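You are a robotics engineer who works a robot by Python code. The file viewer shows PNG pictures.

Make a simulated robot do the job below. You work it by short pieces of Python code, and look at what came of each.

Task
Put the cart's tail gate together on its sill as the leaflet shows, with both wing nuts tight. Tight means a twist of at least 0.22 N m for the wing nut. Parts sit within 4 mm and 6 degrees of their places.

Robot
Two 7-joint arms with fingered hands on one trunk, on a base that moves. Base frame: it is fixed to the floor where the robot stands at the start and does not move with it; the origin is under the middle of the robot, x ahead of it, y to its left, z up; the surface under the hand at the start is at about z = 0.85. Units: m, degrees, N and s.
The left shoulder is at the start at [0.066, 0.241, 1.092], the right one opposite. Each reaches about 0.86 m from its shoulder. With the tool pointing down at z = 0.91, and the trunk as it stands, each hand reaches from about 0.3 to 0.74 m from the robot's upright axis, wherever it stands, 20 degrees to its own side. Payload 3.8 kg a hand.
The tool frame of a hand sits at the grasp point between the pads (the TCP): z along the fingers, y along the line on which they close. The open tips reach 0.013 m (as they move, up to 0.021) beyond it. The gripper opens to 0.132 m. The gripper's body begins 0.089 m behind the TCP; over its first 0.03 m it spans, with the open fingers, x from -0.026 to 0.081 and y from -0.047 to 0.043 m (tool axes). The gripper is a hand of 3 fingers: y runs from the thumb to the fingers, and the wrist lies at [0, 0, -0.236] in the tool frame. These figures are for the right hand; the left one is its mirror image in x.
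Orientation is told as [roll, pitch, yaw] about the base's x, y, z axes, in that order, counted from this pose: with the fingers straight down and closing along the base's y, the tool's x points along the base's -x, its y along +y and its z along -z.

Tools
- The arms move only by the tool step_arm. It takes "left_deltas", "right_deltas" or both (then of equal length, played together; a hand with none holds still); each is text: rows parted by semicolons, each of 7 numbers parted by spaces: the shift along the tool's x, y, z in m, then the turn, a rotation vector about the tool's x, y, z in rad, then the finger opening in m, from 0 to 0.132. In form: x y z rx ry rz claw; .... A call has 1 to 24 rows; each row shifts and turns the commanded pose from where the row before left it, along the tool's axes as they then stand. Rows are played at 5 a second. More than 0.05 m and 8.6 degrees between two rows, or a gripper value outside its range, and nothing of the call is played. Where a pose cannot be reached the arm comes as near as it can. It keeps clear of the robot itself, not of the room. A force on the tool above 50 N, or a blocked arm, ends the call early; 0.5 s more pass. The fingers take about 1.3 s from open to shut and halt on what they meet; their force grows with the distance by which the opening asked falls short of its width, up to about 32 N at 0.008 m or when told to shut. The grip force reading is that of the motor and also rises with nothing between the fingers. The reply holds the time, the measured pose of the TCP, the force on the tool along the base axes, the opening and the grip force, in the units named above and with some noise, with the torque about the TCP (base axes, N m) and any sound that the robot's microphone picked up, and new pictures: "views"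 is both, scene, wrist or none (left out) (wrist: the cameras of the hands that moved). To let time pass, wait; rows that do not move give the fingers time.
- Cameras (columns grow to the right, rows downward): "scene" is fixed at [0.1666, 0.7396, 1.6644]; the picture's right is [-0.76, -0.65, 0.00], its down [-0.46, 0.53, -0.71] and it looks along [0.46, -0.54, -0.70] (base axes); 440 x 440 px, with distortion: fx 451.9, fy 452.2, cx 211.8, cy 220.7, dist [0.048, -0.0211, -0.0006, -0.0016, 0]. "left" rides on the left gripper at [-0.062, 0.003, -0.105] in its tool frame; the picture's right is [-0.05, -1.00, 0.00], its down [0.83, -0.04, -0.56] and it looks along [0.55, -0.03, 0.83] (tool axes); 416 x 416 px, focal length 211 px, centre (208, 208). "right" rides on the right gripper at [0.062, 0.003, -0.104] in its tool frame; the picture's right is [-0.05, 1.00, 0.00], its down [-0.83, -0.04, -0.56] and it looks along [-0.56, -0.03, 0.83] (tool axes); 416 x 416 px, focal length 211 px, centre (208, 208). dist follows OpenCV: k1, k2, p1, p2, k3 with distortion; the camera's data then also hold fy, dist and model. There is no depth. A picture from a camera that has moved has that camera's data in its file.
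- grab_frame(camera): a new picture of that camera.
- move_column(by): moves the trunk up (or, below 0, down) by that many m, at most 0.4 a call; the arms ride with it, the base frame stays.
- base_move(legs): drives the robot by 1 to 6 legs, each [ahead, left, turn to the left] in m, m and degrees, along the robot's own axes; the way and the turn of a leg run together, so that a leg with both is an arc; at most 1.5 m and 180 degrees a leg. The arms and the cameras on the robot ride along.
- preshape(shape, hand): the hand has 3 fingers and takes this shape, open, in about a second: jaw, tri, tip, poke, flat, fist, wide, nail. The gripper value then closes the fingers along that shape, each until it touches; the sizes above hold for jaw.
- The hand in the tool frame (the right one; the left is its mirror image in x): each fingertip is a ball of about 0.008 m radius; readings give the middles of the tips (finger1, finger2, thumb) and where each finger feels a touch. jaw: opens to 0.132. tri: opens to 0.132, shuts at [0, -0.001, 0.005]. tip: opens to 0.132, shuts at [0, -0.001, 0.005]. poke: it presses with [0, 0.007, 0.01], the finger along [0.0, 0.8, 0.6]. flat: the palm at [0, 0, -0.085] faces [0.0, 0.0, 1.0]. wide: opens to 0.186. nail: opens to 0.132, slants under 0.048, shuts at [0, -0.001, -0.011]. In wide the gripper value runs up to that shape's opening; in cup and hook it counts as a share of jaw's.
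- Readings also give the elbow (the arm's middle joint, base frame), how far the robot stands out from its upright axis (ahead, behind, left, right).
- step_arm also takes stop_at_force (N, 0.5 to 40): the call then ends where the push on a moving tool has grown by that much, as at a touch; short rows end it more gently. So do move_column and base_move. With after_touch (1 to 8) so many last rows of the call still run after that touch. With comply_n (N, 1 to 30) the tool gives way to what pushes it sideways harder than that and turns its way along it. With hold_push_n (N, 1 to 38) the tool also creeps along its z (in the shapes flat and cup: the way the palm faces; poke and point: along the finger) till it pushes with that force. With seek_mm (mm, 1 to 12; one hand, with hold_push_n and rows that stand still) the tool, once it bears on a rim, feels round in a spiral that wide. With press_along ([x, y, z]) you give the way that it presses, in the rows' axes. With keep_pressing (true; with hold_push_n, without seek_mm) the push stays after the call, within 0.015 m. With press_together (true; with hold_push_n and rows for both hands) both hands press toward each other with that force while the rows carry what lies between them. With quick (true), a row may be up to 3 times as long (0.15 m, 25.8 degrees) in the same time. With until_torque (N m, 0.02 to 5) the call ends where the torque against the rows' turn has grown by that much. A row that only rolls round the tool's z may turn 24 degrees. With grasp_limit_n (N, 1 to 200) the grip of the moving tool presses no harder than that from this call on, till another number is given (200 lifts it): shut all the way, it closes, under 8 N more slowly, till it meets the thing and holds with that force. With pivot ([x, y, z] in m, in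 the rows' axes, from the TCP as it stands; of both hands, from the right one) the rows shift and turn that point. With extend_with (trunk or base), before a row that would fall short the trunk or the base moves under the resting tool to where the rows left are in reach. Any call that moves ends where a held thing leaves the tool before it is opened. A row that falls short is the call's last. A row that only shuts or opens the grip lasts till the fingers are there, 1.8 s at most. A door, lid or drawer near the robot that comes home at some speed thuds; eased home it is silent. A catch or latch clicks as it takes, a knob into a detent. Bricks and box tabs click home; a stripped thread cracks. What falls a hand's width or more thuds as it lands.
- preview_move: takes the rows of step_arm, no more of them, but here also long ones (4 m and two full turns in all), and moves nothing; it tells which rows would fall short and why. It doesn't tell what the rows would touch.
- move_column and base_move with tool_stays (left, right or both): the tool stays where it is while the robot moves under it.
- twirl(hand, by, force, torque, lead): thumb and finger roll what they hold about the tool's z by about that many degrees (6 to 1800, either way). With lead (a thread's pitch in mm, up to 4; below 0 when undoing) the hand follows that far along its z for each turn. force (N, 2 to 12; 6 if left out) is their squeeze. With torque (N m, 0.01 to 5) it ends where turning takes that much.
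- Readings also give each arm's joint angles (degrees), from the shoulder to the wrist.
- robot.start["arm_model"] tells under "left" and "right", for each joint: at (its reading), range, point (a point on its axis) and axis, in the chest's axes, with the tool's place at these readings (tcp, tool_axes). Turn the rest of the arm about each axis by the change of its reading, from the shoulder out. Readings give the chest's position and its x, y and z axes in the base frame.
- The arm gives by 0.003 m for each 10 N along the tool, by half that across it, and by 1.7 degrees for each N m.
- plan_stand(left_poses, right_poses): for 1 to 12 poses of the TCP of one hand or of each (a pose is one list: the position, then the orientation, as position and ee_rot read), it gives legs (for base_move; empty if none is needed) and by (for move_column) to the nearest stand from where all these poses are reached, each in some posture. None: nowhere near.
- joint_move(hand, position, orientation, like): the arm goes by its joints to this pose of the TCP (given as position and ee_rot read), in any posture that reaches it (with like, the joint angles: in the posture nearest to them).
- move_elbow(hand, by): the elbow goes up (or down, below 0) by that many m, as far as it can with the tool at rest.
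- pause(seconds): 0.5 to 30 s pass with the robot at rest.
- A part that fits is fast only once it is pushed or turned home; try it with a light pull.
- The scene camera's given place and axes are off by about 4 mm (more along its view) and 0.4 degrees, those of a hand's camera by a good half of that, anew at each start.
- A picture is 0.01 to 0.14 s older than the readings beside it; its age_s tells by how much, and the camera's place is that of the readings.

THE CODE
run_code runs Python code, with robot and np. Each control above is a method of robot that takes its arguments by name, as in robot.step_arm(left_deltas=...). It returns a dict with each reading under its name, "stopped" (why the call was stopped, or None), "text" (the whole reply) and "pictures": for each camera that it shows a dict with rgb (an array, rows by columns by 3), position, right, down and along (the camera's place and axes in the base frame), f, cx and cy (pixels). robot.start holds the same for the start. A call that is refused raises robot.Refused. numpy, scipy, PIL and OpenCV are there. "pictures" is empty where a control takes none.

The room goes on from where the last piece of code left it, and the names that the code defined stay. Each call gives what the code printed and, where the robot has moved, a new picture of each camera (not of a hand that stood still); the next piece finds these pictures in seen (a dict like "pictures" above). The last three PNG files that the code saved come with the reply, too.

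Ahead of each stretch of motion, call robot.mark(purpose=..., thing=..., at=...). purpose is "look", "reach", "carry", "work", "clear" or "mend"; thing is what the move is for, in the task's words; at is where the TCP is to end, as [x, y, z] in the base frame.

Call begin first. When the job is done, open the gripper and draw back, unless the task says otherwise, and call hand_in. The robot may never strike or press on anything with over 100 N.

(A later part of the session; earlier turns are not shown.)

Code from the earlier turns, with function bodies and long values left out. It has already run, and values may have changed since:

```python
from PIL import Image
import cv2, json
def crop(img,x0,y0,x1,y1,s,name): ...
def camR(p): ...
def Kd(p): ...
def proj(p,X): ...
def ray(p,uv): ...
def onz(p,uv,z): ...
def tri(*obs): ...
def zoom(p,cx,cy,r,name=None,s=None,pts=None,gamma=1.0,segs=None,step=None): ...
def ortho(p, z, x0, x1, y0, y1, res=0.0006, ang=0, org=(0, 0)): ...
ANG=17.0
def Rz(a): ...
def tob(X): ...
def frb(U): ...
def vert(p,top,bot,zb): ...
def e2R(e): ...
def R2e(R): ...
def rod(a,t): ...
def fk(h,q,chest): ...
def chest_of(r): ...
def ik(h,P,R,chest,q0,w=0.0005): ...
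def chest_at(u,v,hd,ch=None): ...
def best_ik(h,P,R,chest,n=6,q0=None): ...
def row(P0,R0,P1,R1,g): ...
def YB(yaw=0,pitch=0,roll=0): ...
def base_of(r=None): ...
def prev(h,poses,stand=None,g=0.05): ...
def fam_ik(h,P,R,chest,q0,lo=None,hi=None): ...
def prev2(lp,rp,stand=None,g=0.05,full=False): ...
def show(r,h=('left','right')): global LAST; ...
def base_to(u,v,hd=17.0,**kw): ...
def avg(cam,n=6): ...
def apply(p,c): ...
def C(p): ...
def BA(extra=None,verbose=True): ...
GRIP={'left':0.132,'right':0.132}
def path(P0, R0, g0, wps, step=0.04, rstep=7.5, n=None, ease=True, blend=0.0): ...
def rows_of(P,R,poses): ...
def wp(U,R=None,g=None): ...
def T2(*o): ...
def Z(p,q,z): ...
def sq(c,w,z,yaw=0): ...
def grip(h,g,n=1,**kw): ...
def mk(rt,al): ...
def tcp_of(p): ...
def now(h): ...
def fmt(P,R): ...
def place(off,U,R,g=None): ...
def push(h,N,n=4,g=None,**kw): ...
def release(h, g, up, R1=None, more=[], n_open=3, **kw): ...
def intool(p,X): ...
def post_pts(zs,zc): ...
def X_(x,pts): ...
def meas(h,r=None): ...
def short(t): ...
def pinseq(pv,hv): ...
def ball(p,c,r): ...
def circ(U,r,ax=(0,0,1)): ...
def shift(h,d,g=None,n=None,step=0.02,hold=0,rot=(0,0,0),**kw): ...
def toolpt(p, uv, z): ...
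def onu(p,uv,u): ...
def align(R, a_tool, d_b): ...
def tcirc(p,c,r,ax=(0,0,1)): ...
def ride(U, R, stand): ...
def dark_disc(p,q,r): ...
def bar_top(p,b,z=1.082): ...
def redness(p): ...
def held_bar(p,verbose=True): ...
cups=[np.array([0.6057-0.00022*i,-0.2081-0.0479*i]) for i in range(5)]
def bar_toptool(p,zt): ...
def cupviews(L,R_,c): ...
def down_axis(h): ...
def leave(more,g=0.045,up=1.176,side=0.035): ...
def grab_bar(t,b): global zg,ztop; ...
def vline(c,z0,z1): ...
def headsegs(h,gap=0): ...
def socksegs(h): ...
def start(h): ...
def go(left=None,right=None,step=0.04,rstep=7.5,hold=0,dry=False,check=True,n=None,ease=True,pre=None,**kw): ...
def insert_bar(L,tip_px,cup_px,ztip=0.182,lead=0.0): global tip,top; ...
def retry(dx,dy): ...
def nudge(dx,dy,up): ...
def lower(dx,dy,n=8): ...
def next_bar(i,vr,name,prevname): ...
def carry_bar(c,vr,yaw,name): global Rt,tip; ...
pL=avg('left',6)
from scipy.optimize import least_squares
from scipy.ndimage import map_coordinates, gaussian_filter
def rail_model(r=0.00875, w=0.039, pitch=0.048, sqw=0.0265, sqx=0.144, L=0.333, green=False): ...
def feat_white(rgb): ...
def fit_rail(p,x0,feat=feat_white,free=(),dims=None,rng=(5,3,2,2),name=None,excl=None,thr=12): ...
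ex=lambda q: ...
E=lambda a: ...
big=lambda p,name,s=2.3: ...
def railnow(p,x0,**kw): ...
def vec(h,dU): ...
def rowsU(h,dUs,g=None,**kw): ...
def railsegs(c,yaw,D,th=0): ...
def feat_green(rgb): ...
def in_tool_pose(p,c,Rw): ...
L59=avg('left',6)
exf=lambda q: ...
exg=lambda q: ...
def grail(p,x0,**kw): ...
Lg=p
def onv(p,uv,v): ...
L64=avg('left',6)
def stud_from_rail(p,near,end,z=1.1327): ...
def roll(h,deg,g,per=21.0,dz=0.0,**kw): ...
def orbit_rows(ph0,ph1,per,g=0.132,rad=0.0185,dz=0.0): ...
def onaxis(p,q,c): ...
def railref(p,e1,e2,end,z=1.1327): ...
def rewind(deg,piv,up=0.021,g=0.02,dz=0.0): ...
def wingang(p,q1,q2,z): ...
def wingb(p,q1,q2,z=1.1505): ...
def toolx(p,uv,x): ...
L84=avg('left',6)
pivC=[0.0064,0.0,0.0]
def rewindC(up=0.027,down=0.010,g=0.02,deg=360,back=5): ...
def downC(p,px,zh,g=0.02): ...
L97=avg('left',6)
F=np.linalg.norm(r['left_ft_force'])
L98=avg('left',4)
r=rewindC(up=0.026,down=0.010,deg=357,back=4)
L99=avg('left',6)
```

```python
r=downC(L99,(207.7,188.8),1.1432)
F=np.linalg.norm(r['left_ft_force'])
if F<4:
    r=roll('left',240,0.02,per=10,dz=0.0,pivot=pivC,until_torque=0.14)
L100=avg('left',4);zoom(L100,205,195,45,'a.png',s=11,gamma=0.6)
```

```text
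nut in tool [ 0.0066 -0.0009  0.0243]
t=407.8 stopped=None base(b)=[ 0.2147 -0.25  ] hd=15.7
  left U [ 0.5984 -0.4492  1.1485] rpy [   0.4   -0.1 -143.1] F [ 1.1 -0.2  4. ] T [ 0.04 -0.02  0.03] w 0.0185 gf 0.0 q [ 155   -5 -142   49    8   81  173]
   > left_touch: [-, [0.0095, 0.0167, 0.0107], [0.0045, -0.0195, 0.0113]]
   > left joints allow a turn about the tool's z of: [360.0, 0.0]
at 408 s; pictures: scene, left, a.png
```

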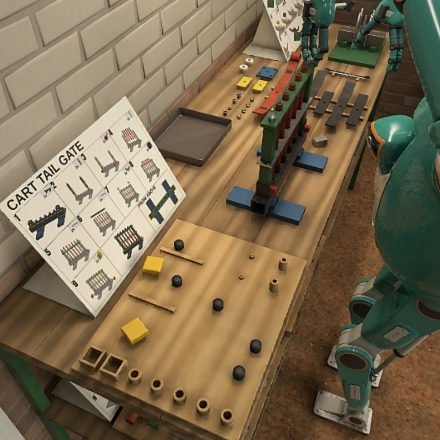

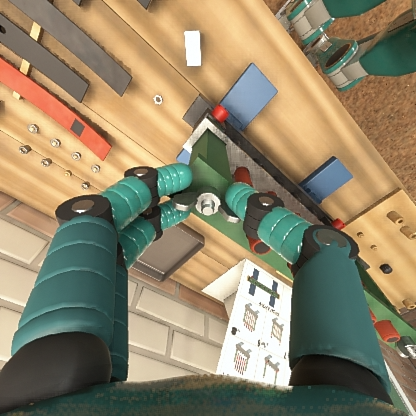

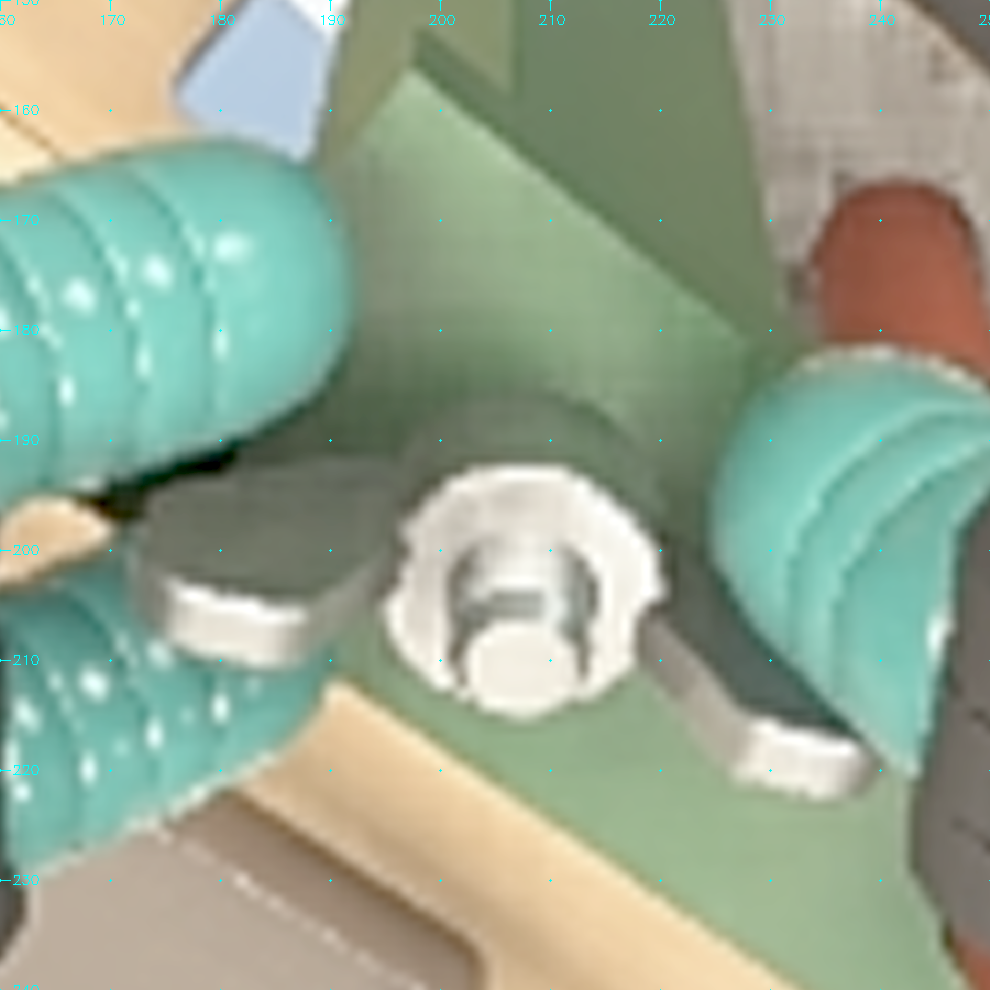

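```python
rows=['0 0 -0.002 0 0 %.5f 0.02'%np.radians(3)]+['0 0 0 0 0 %.5f 0.02'%np.radians(10)]*23
r=robot.step_arm(left_deltas='; '.join(rows),pivot=pivC,until_torque=0.14);show(r,'left');print(fmt(*now('left')))
L100=avg('left',4);zoom(L100,205,195,45,'a.png',s=11,gamma=0.6)
```

```text
t=413.1 stopped=None base(b)=[ 0.2147 -0.25  ] hd=15.7
  left U [ 0.6098 -0.4484  1.1508] rpy [ -0.3   0.1 -16.3] F [-0.9  0.4  0.3] T [-0.04  0.05  0.  ] w 0.0194 gf 0.0 q [133   4 -92  45 -49  92 -39]
   > left_touch: [-, [0.0044, 0.0162, 0.0048], [0.0083, -0.018, 0.0046]]
   > left joints allow a turn about the tool's z of: [130.0, -230.0]
[ 0.6101 -0.4484  1.1494] [ -0.43  -0.09 -16.25]
at 413 s; pictures: scene, left, a.png
```

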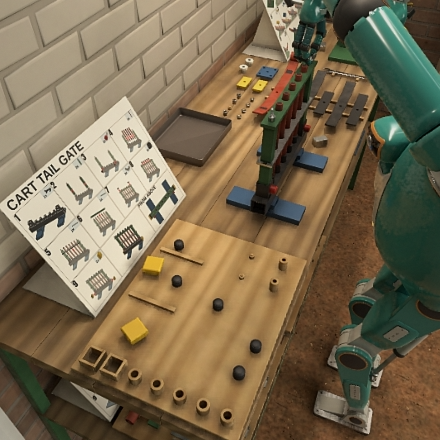

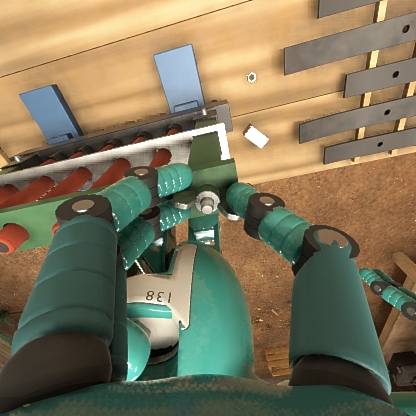

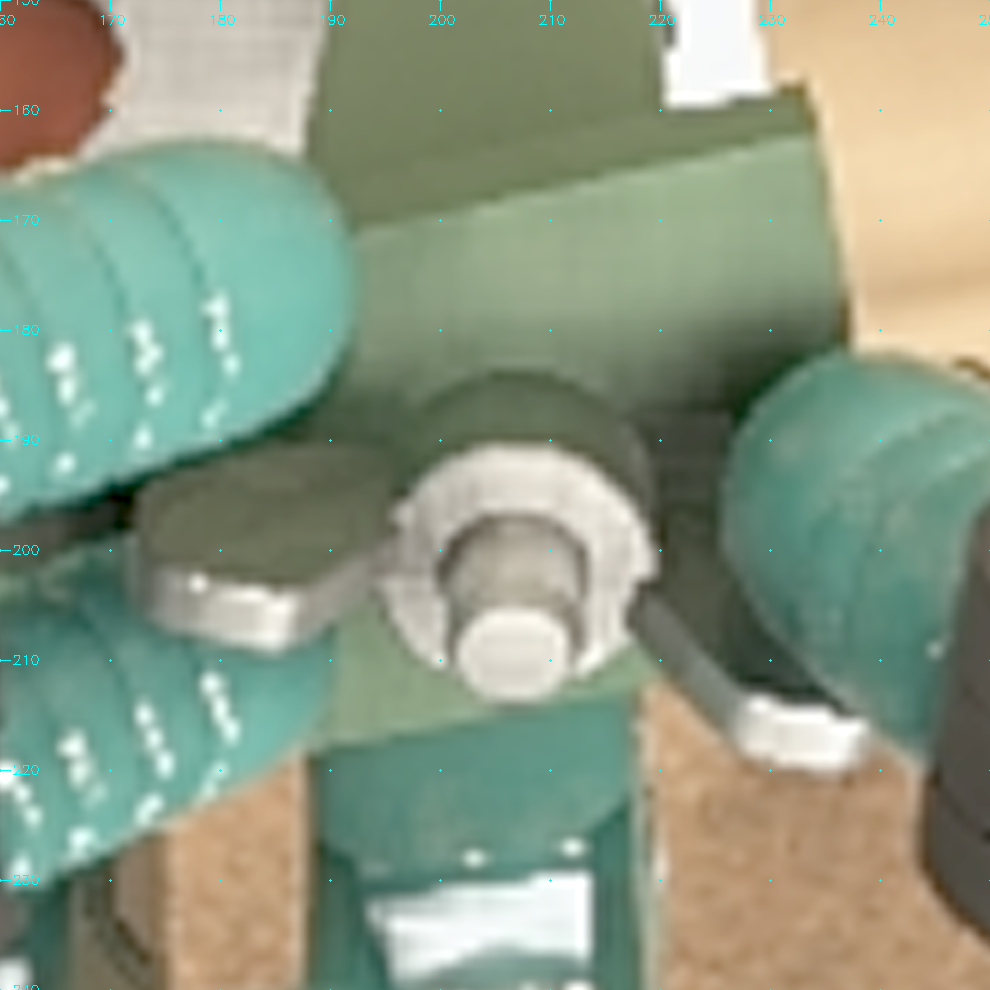

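```python
r=roll('left',128,0.02,per=8,dz=0.0,pivot=pivC,until_torque=0.14)
L101=avg('left',4);zoom(L101,205,195,45,'a.png',s=11,gamma=0.6)
```

```text
t=416.1 stopped=stopped in row 12 (left hand): the torque grew by the amount asked; the commanded pose is now the measured one base(b)=[ 0.2147 -0.25  ] hd=15.7
  left U [ 0.602  -0.4518  1.1496] rpy [   0.     0.  -104.9] F [ 1.1 -0.3  0.7] T [ 0.03 -0.03  0.1 ] w 0.0201 gf 0.0 q [ 129    4  -82   46  -59   95 -124]
   > left_touch: [-, [0.0055, 0.0167, 0.0046], [0.0079, -0.0188, 0.0027]]
   > left joints allow a turn about the tool's z of: [50.0, -320.0]
   > stopped in row 12 (left hand): the torque grew by the amount asked; the commanded pose is now the measured one
   now [ 0.602  -0.4538  1.1496] [   0.01   -0.06 -104.91]
at 416 s; pictures: scene, left, a.png
```

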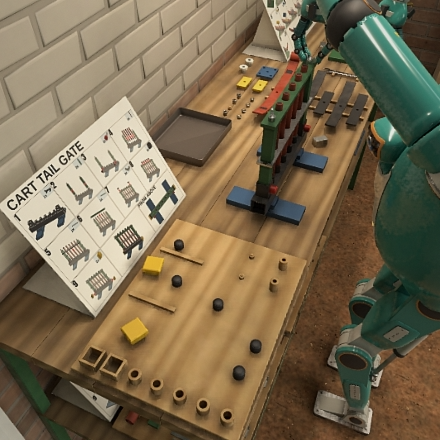

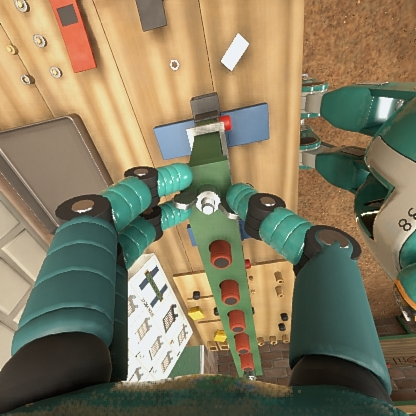

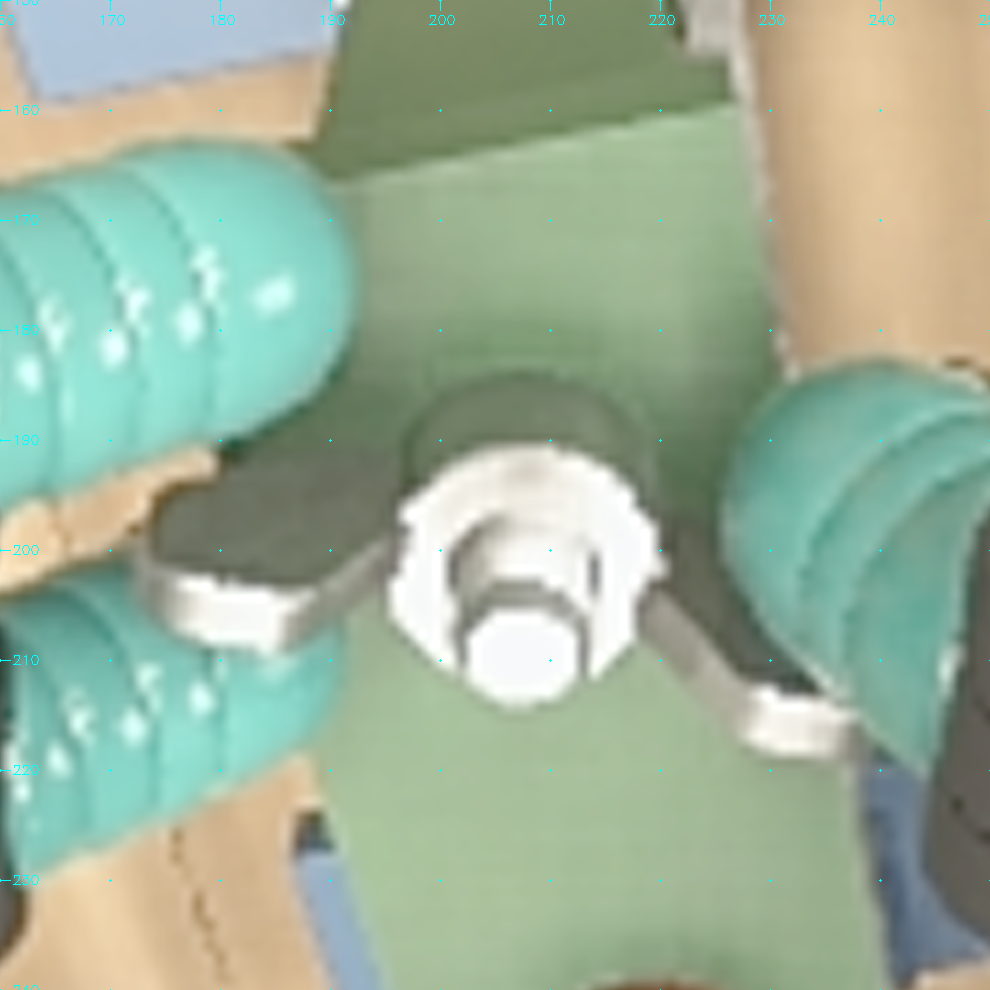

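```python
print('nut',Z(L101,(207.7,201.3),1.1425))
y0=R2e(Rz(-ANG)@now('left')[1])[2]
r=roll('left',30,0.020,per=2,dz=0.0005,pivot=pivC,until_torque=0.25)
print(r['left_fingertips'],'turned',y0-R2e(Rz(-ANG)@now('left')[1])[2])
L102=avg('left',4);zoom(L102,208,195,50,'a.png',s=10,gamma=0.6)
print(wingb(L101,(181,206),(232.5,216)))
```

```text
nut [ 0.6026 -0.4478  1.1425]
t=420.1 stopped=stopped in row 8 (left hand): the torque grew by the amount asked; the commanded pose is now the measured one base(b)=[ 0.2147 -0.25  ] hd=15.7
  left U [ 0.6011 -0.4535  1.1533] rpy [   0.4    0.1 -118.6] F [ 0.8  0.1 -2. ] T [-0.03 -0.03  0.23] w 0.0203 gf 0.1 q [ 129    4  -80   47  -61   96 -136]
   > left_touch: [-, [0.0059, 0.017, 0.0061], [0.0066, -0.019, 0.0031]]
   > left joints allow a turn about the tool's z of: [30.0, -330.0]
   > stopped in row 8 (left hand): the torque grew by the amount asked; the commanded pose is now the measured one
   now [ 0.6017 -0.4533  1.1537] [   0.4     0.07 -118.54]
[[-0.0122, 0.0182, 0.0048], [0.0125, 0.018, 0.0049], [0.0003, -0.0189, 0.0042]] turned 13.628523524350726
154.82523438824091
at 420 s; pictures: scene, left, a.png
```

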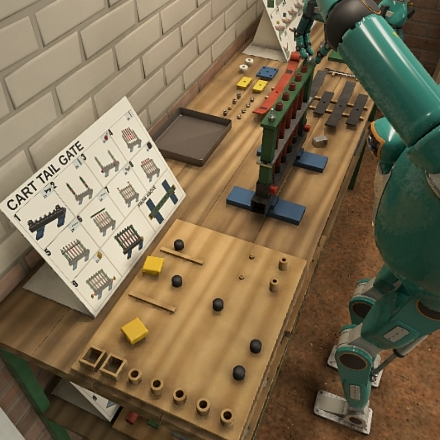

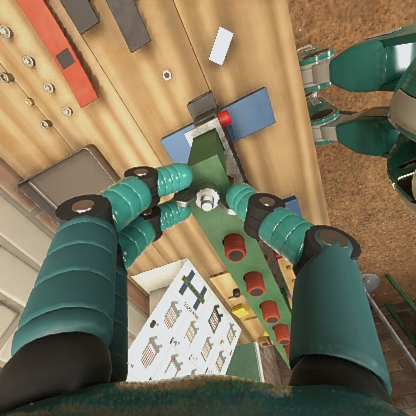

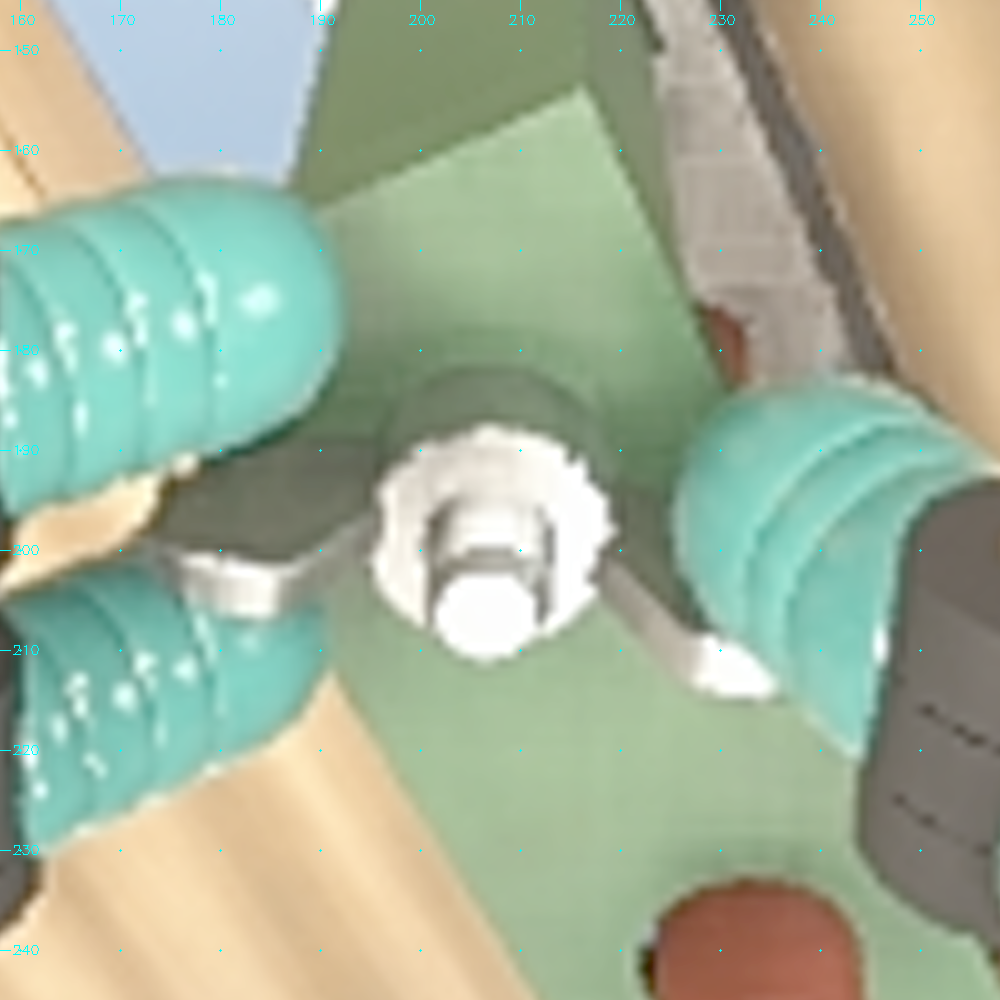

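```python
w0=wingb(L102,(181.5,203.5),(231,211.7))
rows=['0 0 0 0 0 %.5f 0.02'%np.radians(1.0)]*2+['0 0 0 0 0 0 0.02']*2
r=robot.step_arm(left_deltas='; '.join(rows),pivot=pivC);show(r,'left');print(w0)
L103=avg('left',4);zoom(L103,208,195,50,'a.png',s=10,gamma=0.6)
```

```text
t=421.2 stopped=None base(b)=[ 0.2147 -0.25  ] hd=15.7
  left U [ 0.5998 -0.4523  1.1553] rpy [   0.8    0.2 -120.4] F [ 1.1  3.2 -9.7] T [-0.02  0.03  0.33] w 0.0186 gf 0.1 q [ 129    4  -80   48  -61   96 -137]
   > left_mean force: [0.71, 1.94, -9.84]
   > left_touch: [-, [0.0055, 0.0188, 0.0041], [0.0072, -0.0191, 0.0042]]
   > right_mean force: [-0.05, 0.11, -0.12]
   > left joints allow a turn about the tool's z of: [30.0, -340.0]
143.45280291188493
at 421 s; pictures: scene, a.png
```

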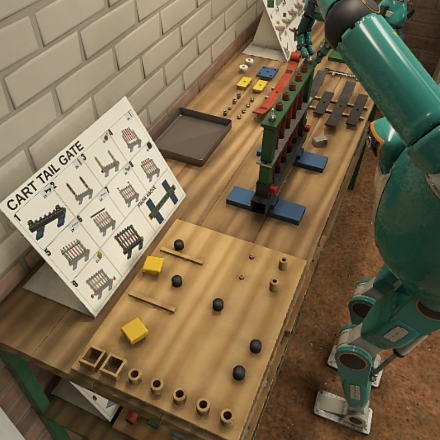

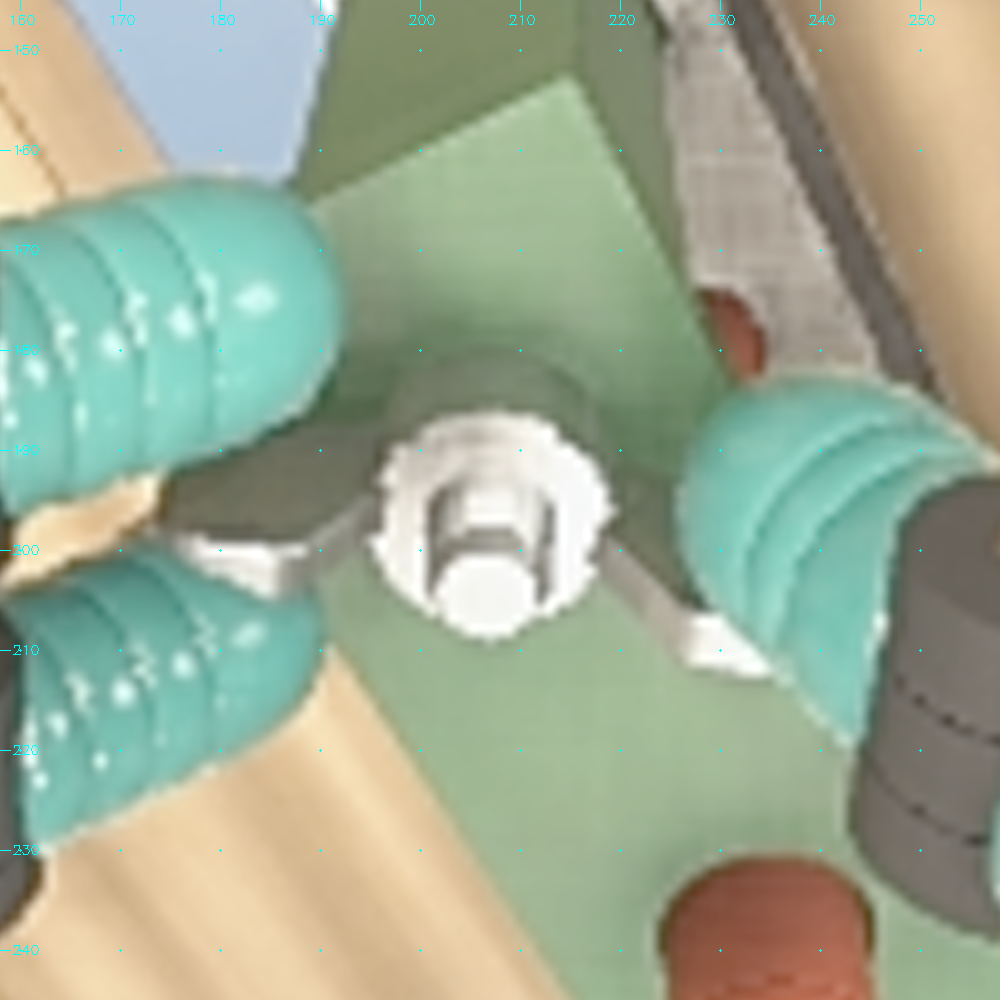

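```python
zb=0.8615
def capsegs(c,zb=zb,r=0.011,hc=0.015,H=0.021):
    sg=[circ([c[0],c[1],zb],r),circ([c[0],c[1],zb+hc],r)]
    for a in (30,55,75): sg.append(circ([c[0],c[1],zb+hc+(H-hc)*np.sin(np.radians(a))],r*np.cos(np.radians(a))))
    return sg
zoom(C(L84),234,282,22,'a.png',s=22,gamma=0.45,segs=capsegs((0.5905,0.154))[:2])
zoom(C(L59),393,224,25,'b.png',s=19,gamma=0.45,segs=capsegs((0.486,0.2135))[:2])
zoom(C(Lg),288,157,30,'c.png',s=16,gamma=0.45,segs=capsegs((0.5895,0.1545))[:2])
```

```text
at 421 s; pictures: a.png, b.png, c.png
```

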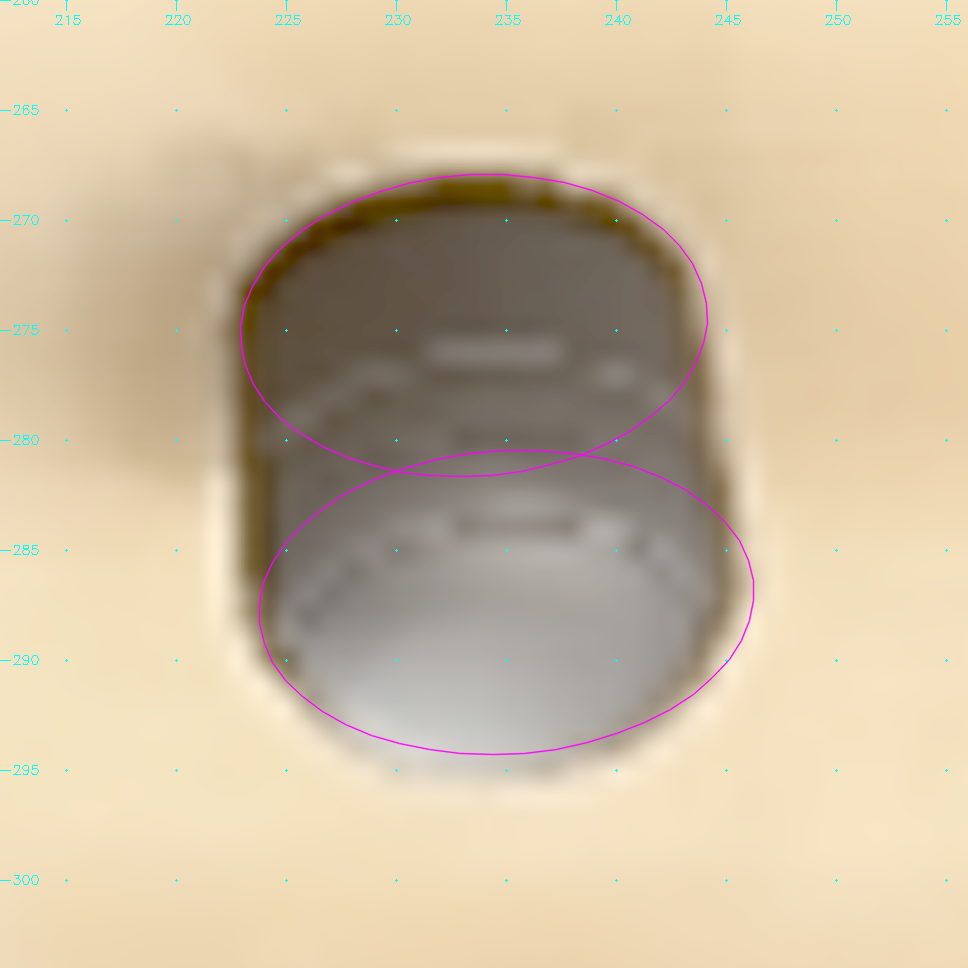

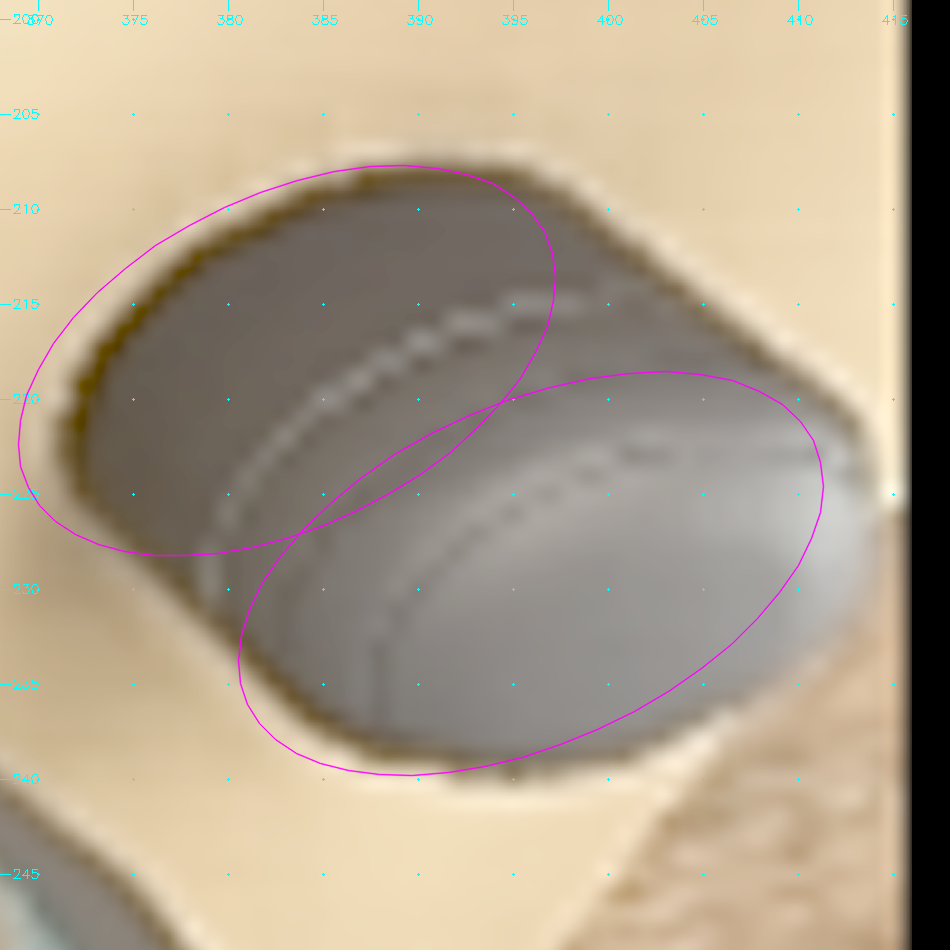

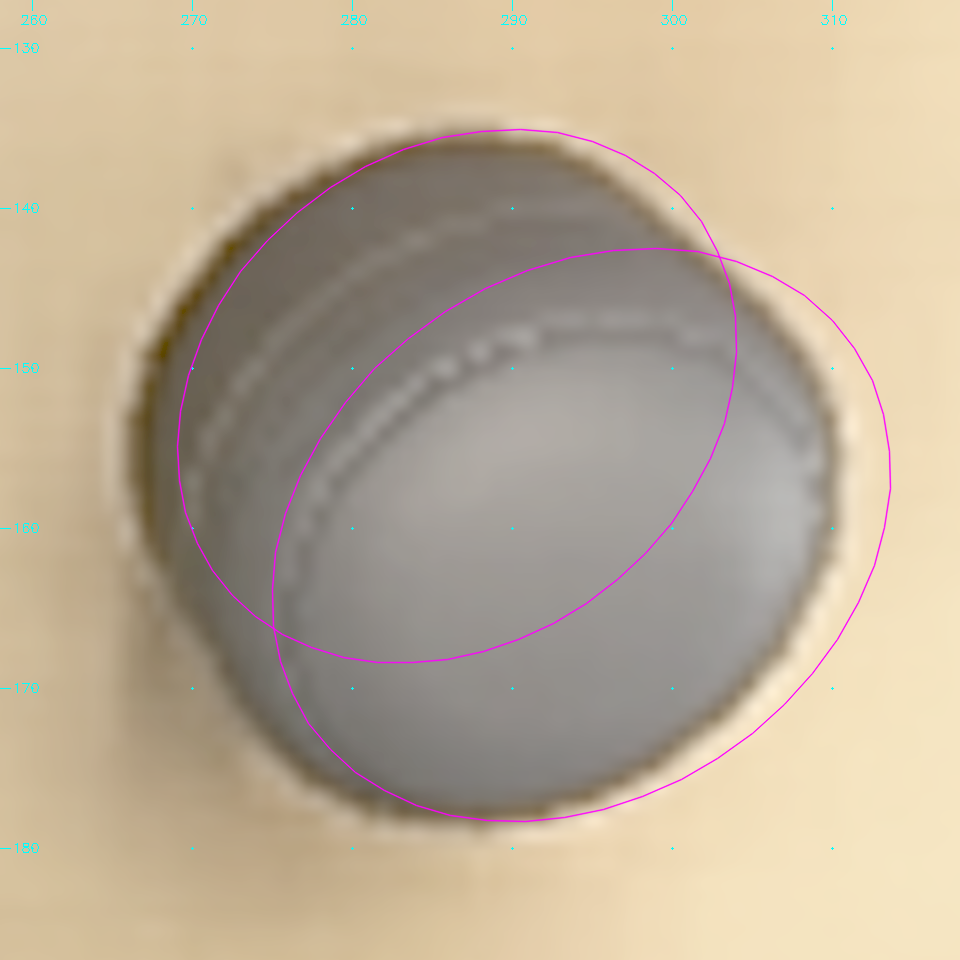

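```python
from scipy.spatial import ConvexHull
def cap_pts(r=0.0107,H=0.0205):
    prof=[(0,r),(0.68*H,r),(0.78*H,0.97*r),(0.87*H,0.89*r),(0.94*H,0.65*r),(0.99*H,0.28*r)];t=np.linspace(0,2*np.pi,72,endpoint=False)
    return np.vstack([np.c_[q*np.cos(t),q*np.sin(t),np.full(len(t),h)] for h,q in prof])
def sil(p,X,n=60):
    q=proj(C(p),X);hl=q[ConvexHull(q).vertices];return hl
def supp(p,X,ns): return (proj(C(p),X)@ns.T).max(0)
def fit_sil(p,fX,x0,sc,rng=(6,3,2),name=None,thr=15,excl=None,feat=lambda a:a.astype(float)[...,0]):
    F=gaussian_filter(feat(p['rgb']),0.5);x=np.array(x0,float)
    an=np.linspace(0,2*np.pi,72,endpoint=False);ns=np.c_[np.cos(an),np.sin(an)]
    for R_ in rng:
        Q=proj(C(p),fX(x));q=Q[(Q@ns.T).argmax(0)]
        s=np.arange(-R_,R_+.01,0.25);S=q[:,None]+s[None,:,None]*ns[:,None]
        f=lambda S:map_coordinates(F,[S[...,1],S[...,0]],order=1,mode='nearest')
        g=f(S+0.75*ns[:,None])-f(S-0.75*ns[:,None]);k=g.argmax(1);ok=(g.max(1)>thr)&(k>0)&(k<len(s)-1)&(q>2).all(1)&(q<p['rgb'].shape[0]-3).all(1)
        if excl is not None: ok&=~excl(q)
        tg=(q*ns).sum(1)+s[k]
        res=least_squares(lambda x:(supp(p,fX(x),ns)-tg)[ok],x,loss='soft_l1',f_scale=0.3,x_scale=sc);x=res.x
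    if name:
        hl=sil(p,fX(x));c=hl.mean(0);im=zoom(p,round(c[0]),round(c[1]),40,None,s=12,gamma=0.6)
        pts=((hl-np.round(c)+40)*12).round().astype(np.int32);cv2.polylines(im,[pts],True,(255,0,255),1,cv2.LINE_AA);Image.fromarray(im).save(name)
    return x,int(ok.sum()),round(float(np.sqrt(np.median(res.fun**2))),2)
for p_,c in ((L84,(0.5905,0.154)),(L59,(0.486,0.2135)),(L59,(0.589,0.1545)),(Lg,(0.589,0.1545)),(L59,(0.696,0.135)),(L64,(0.743,0.036)),(pL,(0.488,0.212)),(pL,(0.5915,0.153))):
    x,n,e=fit_sil(p_,lambda x:frb(cap_pts(x[2],x[3])+[x[0],x[1],zb]),[*c,0.0107,0.0205],[1e-3]*4);print(x.round(4),n,e)
S100=avg('scene',8)
caps={}
for k,c in dict(c1=(0.487,0.2125),c2=(0.494,0.276),c3=(0.591,0.154),c4=(0.698,0.134),c5=(0.743,0.036)).items():
    x,n,e=fit_sil(S100,lambda x:frb(cap_pts()+[x[0],x[1],zb]),c,[1e-3]*2,rng=(3,2));caps[k]=x;print(k,x.round(4),n,e)
```

```text
[0.5906 0.1546 0.0112 0.0195] 72 0.02
[0.4839 0.2133 0.0113 0.0191] 55 0.14
[0.5894 0.1553 0.0115 0.0185] 71 0.04
[0.591  0.1551 0.0115 0.0184] 72 0.22
[0.6967 0.1359 0.0114 0.0188] 72 0.02
[0.7426 0.0375 0.0114 0.0189] 72 0.03
[0.4864 0.2114 0.0114 0.0194] 72 0.02
[0.5922 0.1532 0.0114 0.0187] 72 0.04
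c1 [0.4842 0.2132] 72 0.23
c2 [0.4934 0.2774] 72 0.26
c3 [0.5904 0.155 ] 72 0.24
c4 [0.6982 0.1357] 72 0.23
c5 [0.7435 0.0386] 72 0.22
at 421 s; pictures: none, as the robot has not moved
```

```python
caps=dict(c1=(0.485,0.2125),c2=(0.4935,0.277),c3=(0.5908,0.1545),c4=(0.698,0.1355),c5=(0.743,0.038))
CP=cap_pts(0.0114,0.0189)
offc=np.array([0.0010,0.0015,0.0])
def reach_cap(k,yaw,via,dry=False):
    c=np.array(caps[k]);P,R=now('left');y0=R2e(Rz(-ANG)@R)[2]
    W=via+[wp([c[0]-0.002,c[1]-0.012,0.985],YB(yaw),0.030),place(offc,[*c,0.905],YB(yaw),0.030)]
    return go(left=W,step=0.047,dry=dry)
via=[wp([0.607,-0.40,1.188],YB(-113),0.024),wp([0.635,-0.17,1.19],YB(-105),0.030),wp([0.71,-0.03,1.10],YB(-100),0.030)]
pl=reach_cap('c5',-98,via,dry=True)
robot.mark(purpose="clear",thing="wing nut",at=[float(a) for a in frb([0.601,-0.453,1.178])])
rows=['0 0 0 0 0 %.5f 0.02'%np.radians(-4.0),'0 0 -0.006 0 0 0 0.02','0 0 -0.016 0 0 0 0.02']
r=robot.step_arm(left_deltas='; '.join(rows),pivot=pivC);show(r,'left')
L104=avg('left',4);big(L104,'b.png')
robot.mark(purpose="reach",thing="cap",at=[float(a) for a in frb([*caps['c5'],0.878])])
r=reach_cap('c5',-98,via)
L105=avg('left',6)
def capfit(p,c,name='a.png'):
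    x,n,e=fit_sil(p,lambda x:frb(CP+[x[0],x[1],zb]),c,[1e-3]*2,rng=(8,4,2),name=name,thr=25);t=intool(p,[x[0],x[1],zb]);print('cap',x.round(4),n,e,'in tool',t.round(4));return t
t=capfit(L105,caps['c5'])
```

```text
16 rows; preview: every row is in reach
t=423.0 stopped=None base(b)=[ 0.2147 -0.25  ] hd=15.7
  left U [ 0.5982 -0.45    1.1826] rpy [   0.9    0.  -117.1] F [ 0.2  0.1 -0.4] T [ 0.   -0.02 -0.01] w 0.02 gf 0.1 q [ 132    4  -79   43  -60   99 -136]
   > left joints allow a turn about the tool's z of: [30.0, -330.0]
t=427.3 stopped=None base(b)=[ 0.2147 -0.25  ] hd=15.7
  left U [0.7379 0.0383 0.9087] rpy [  0.    0.3 -97.9] F [-0.7  0.1  0.4] T [-0.02 -0.04  0.  ] w 0.0298 gf 0.0 q [  89   64  -92   83  -80   73 -151]
   > left joints allow a turn about the tool's z of: [20.0, -340.0]
   now left [0.7393 0.0363 0.9097] [ -0.06   0.25 -97.96] err mm [-2.1 -0.9  4.7]
cap [0.7438 0.0379] 68 0.01 in tool [0.002  0.0043 0.0482]
at 427 s; pictures: scene, left, b.png, a.png
```

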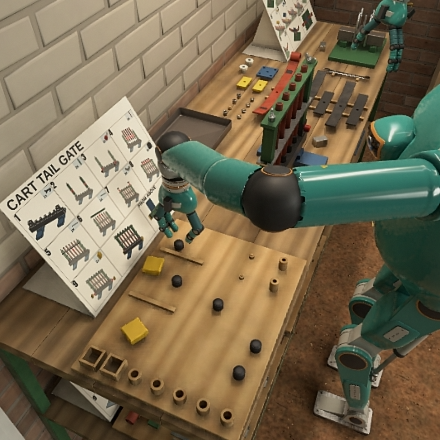

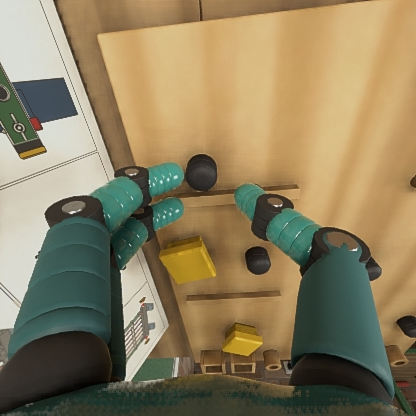

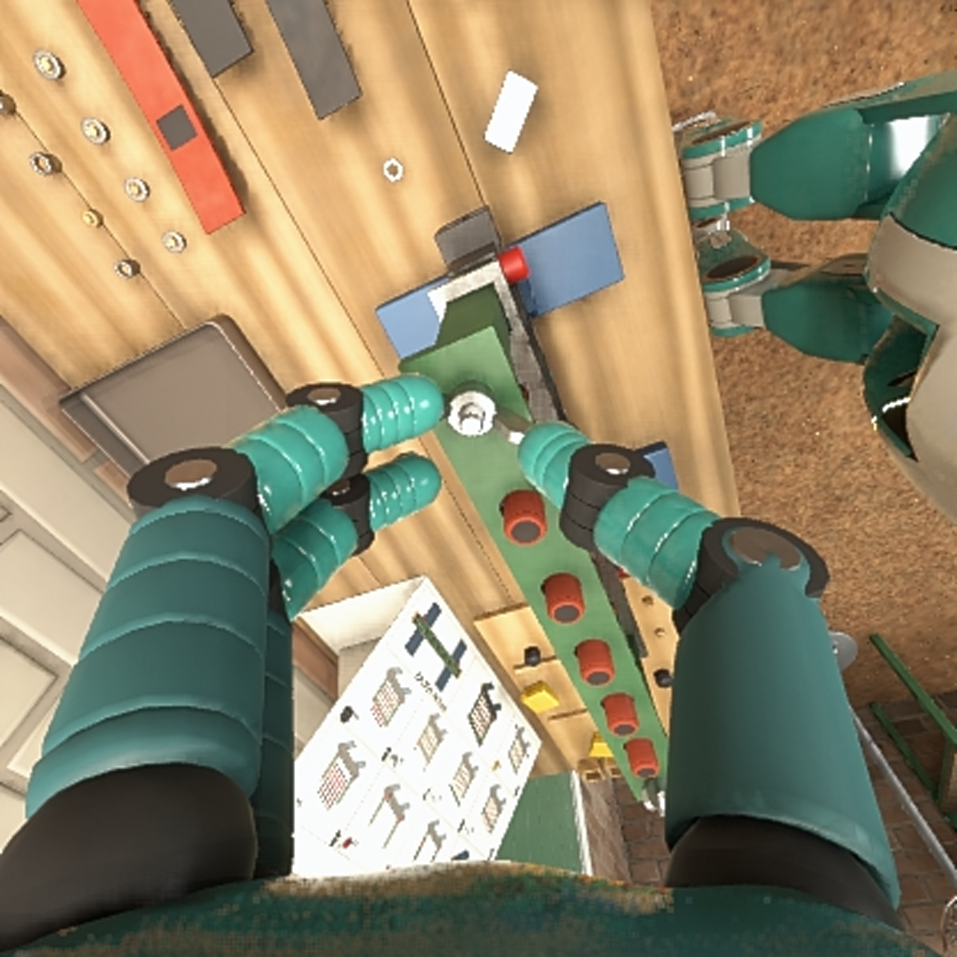

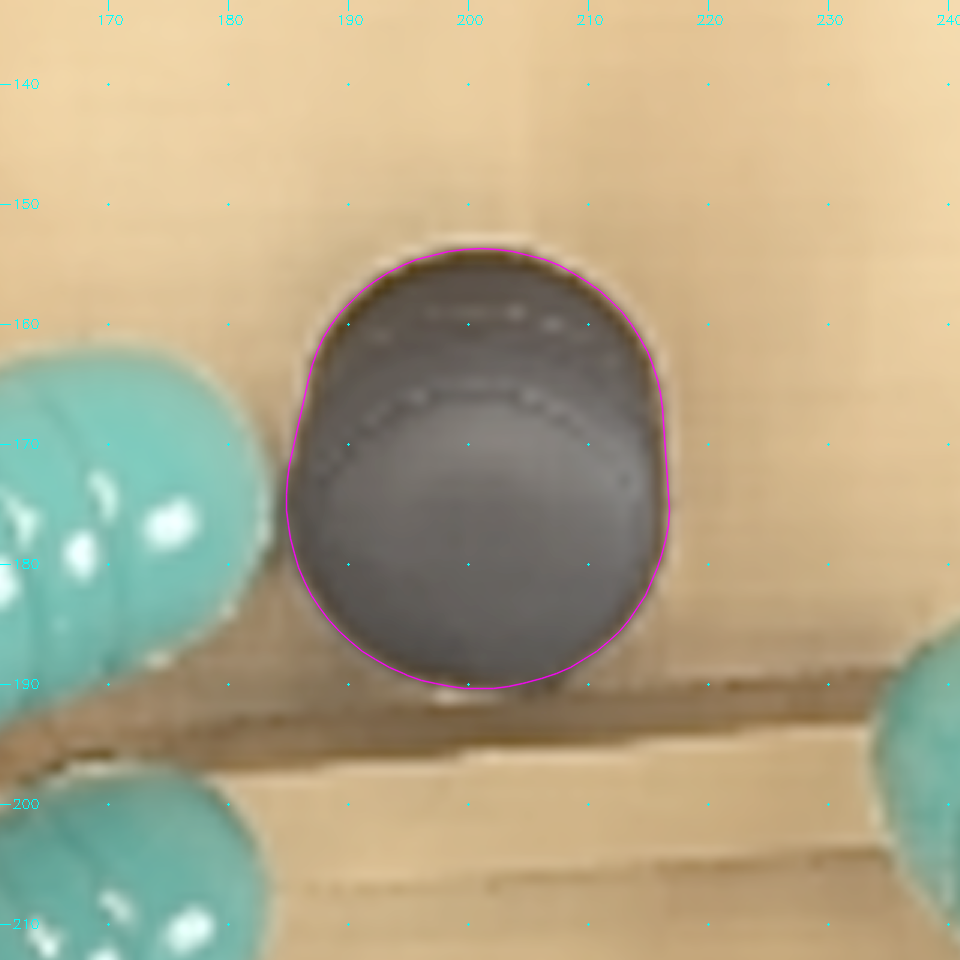

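```python
import inspect
print(caps, offc, cups, GRIP)
print(now('left'))
```

```text
{'c1': (0.485, 0.2125), 'c2': (0.4935, 0.277), 'c3': (0.5908, 0.1545), 'c4': (0.698, 0.1355), 'c5': (0.743, 0.038)} [0.001  0.0015 0.    ] [array([ 0.6057, -0.2081]), array([ 0.6055, -0.256 ]), array([ 0.6053, -0.3039]), array([ 0.605 , -0.3518]), array([ 0.6048, -0.3997])] {'left': 0.03, 'right': 0.132}
(array([0.6964, 0.2508, 0.9097]), array([[-0.1571,  0.9876, -0.0017],
       [ 0.9876,  0.1571,  0.0042],
       [ 0.0044, -0.001 , -1.    ]]))
at 427 s; pictures: none, as the robot has not moved
```

```python
p=avg('left');big(p,'a.png');t=capfit(p,caps['c5'],'b.png');s=avg('scene');big(s,'c.png');print(fmt(*now('left')))
```

```text
cap [0.7438 0.0379] 68 0.02 in tool [0.002  0.0043 0.0482]
[0.7393 0.0363 0.9097] [ -0.06   0.25 -97.96]
at 427 s; pictures: a.png, b.png, c.png
```

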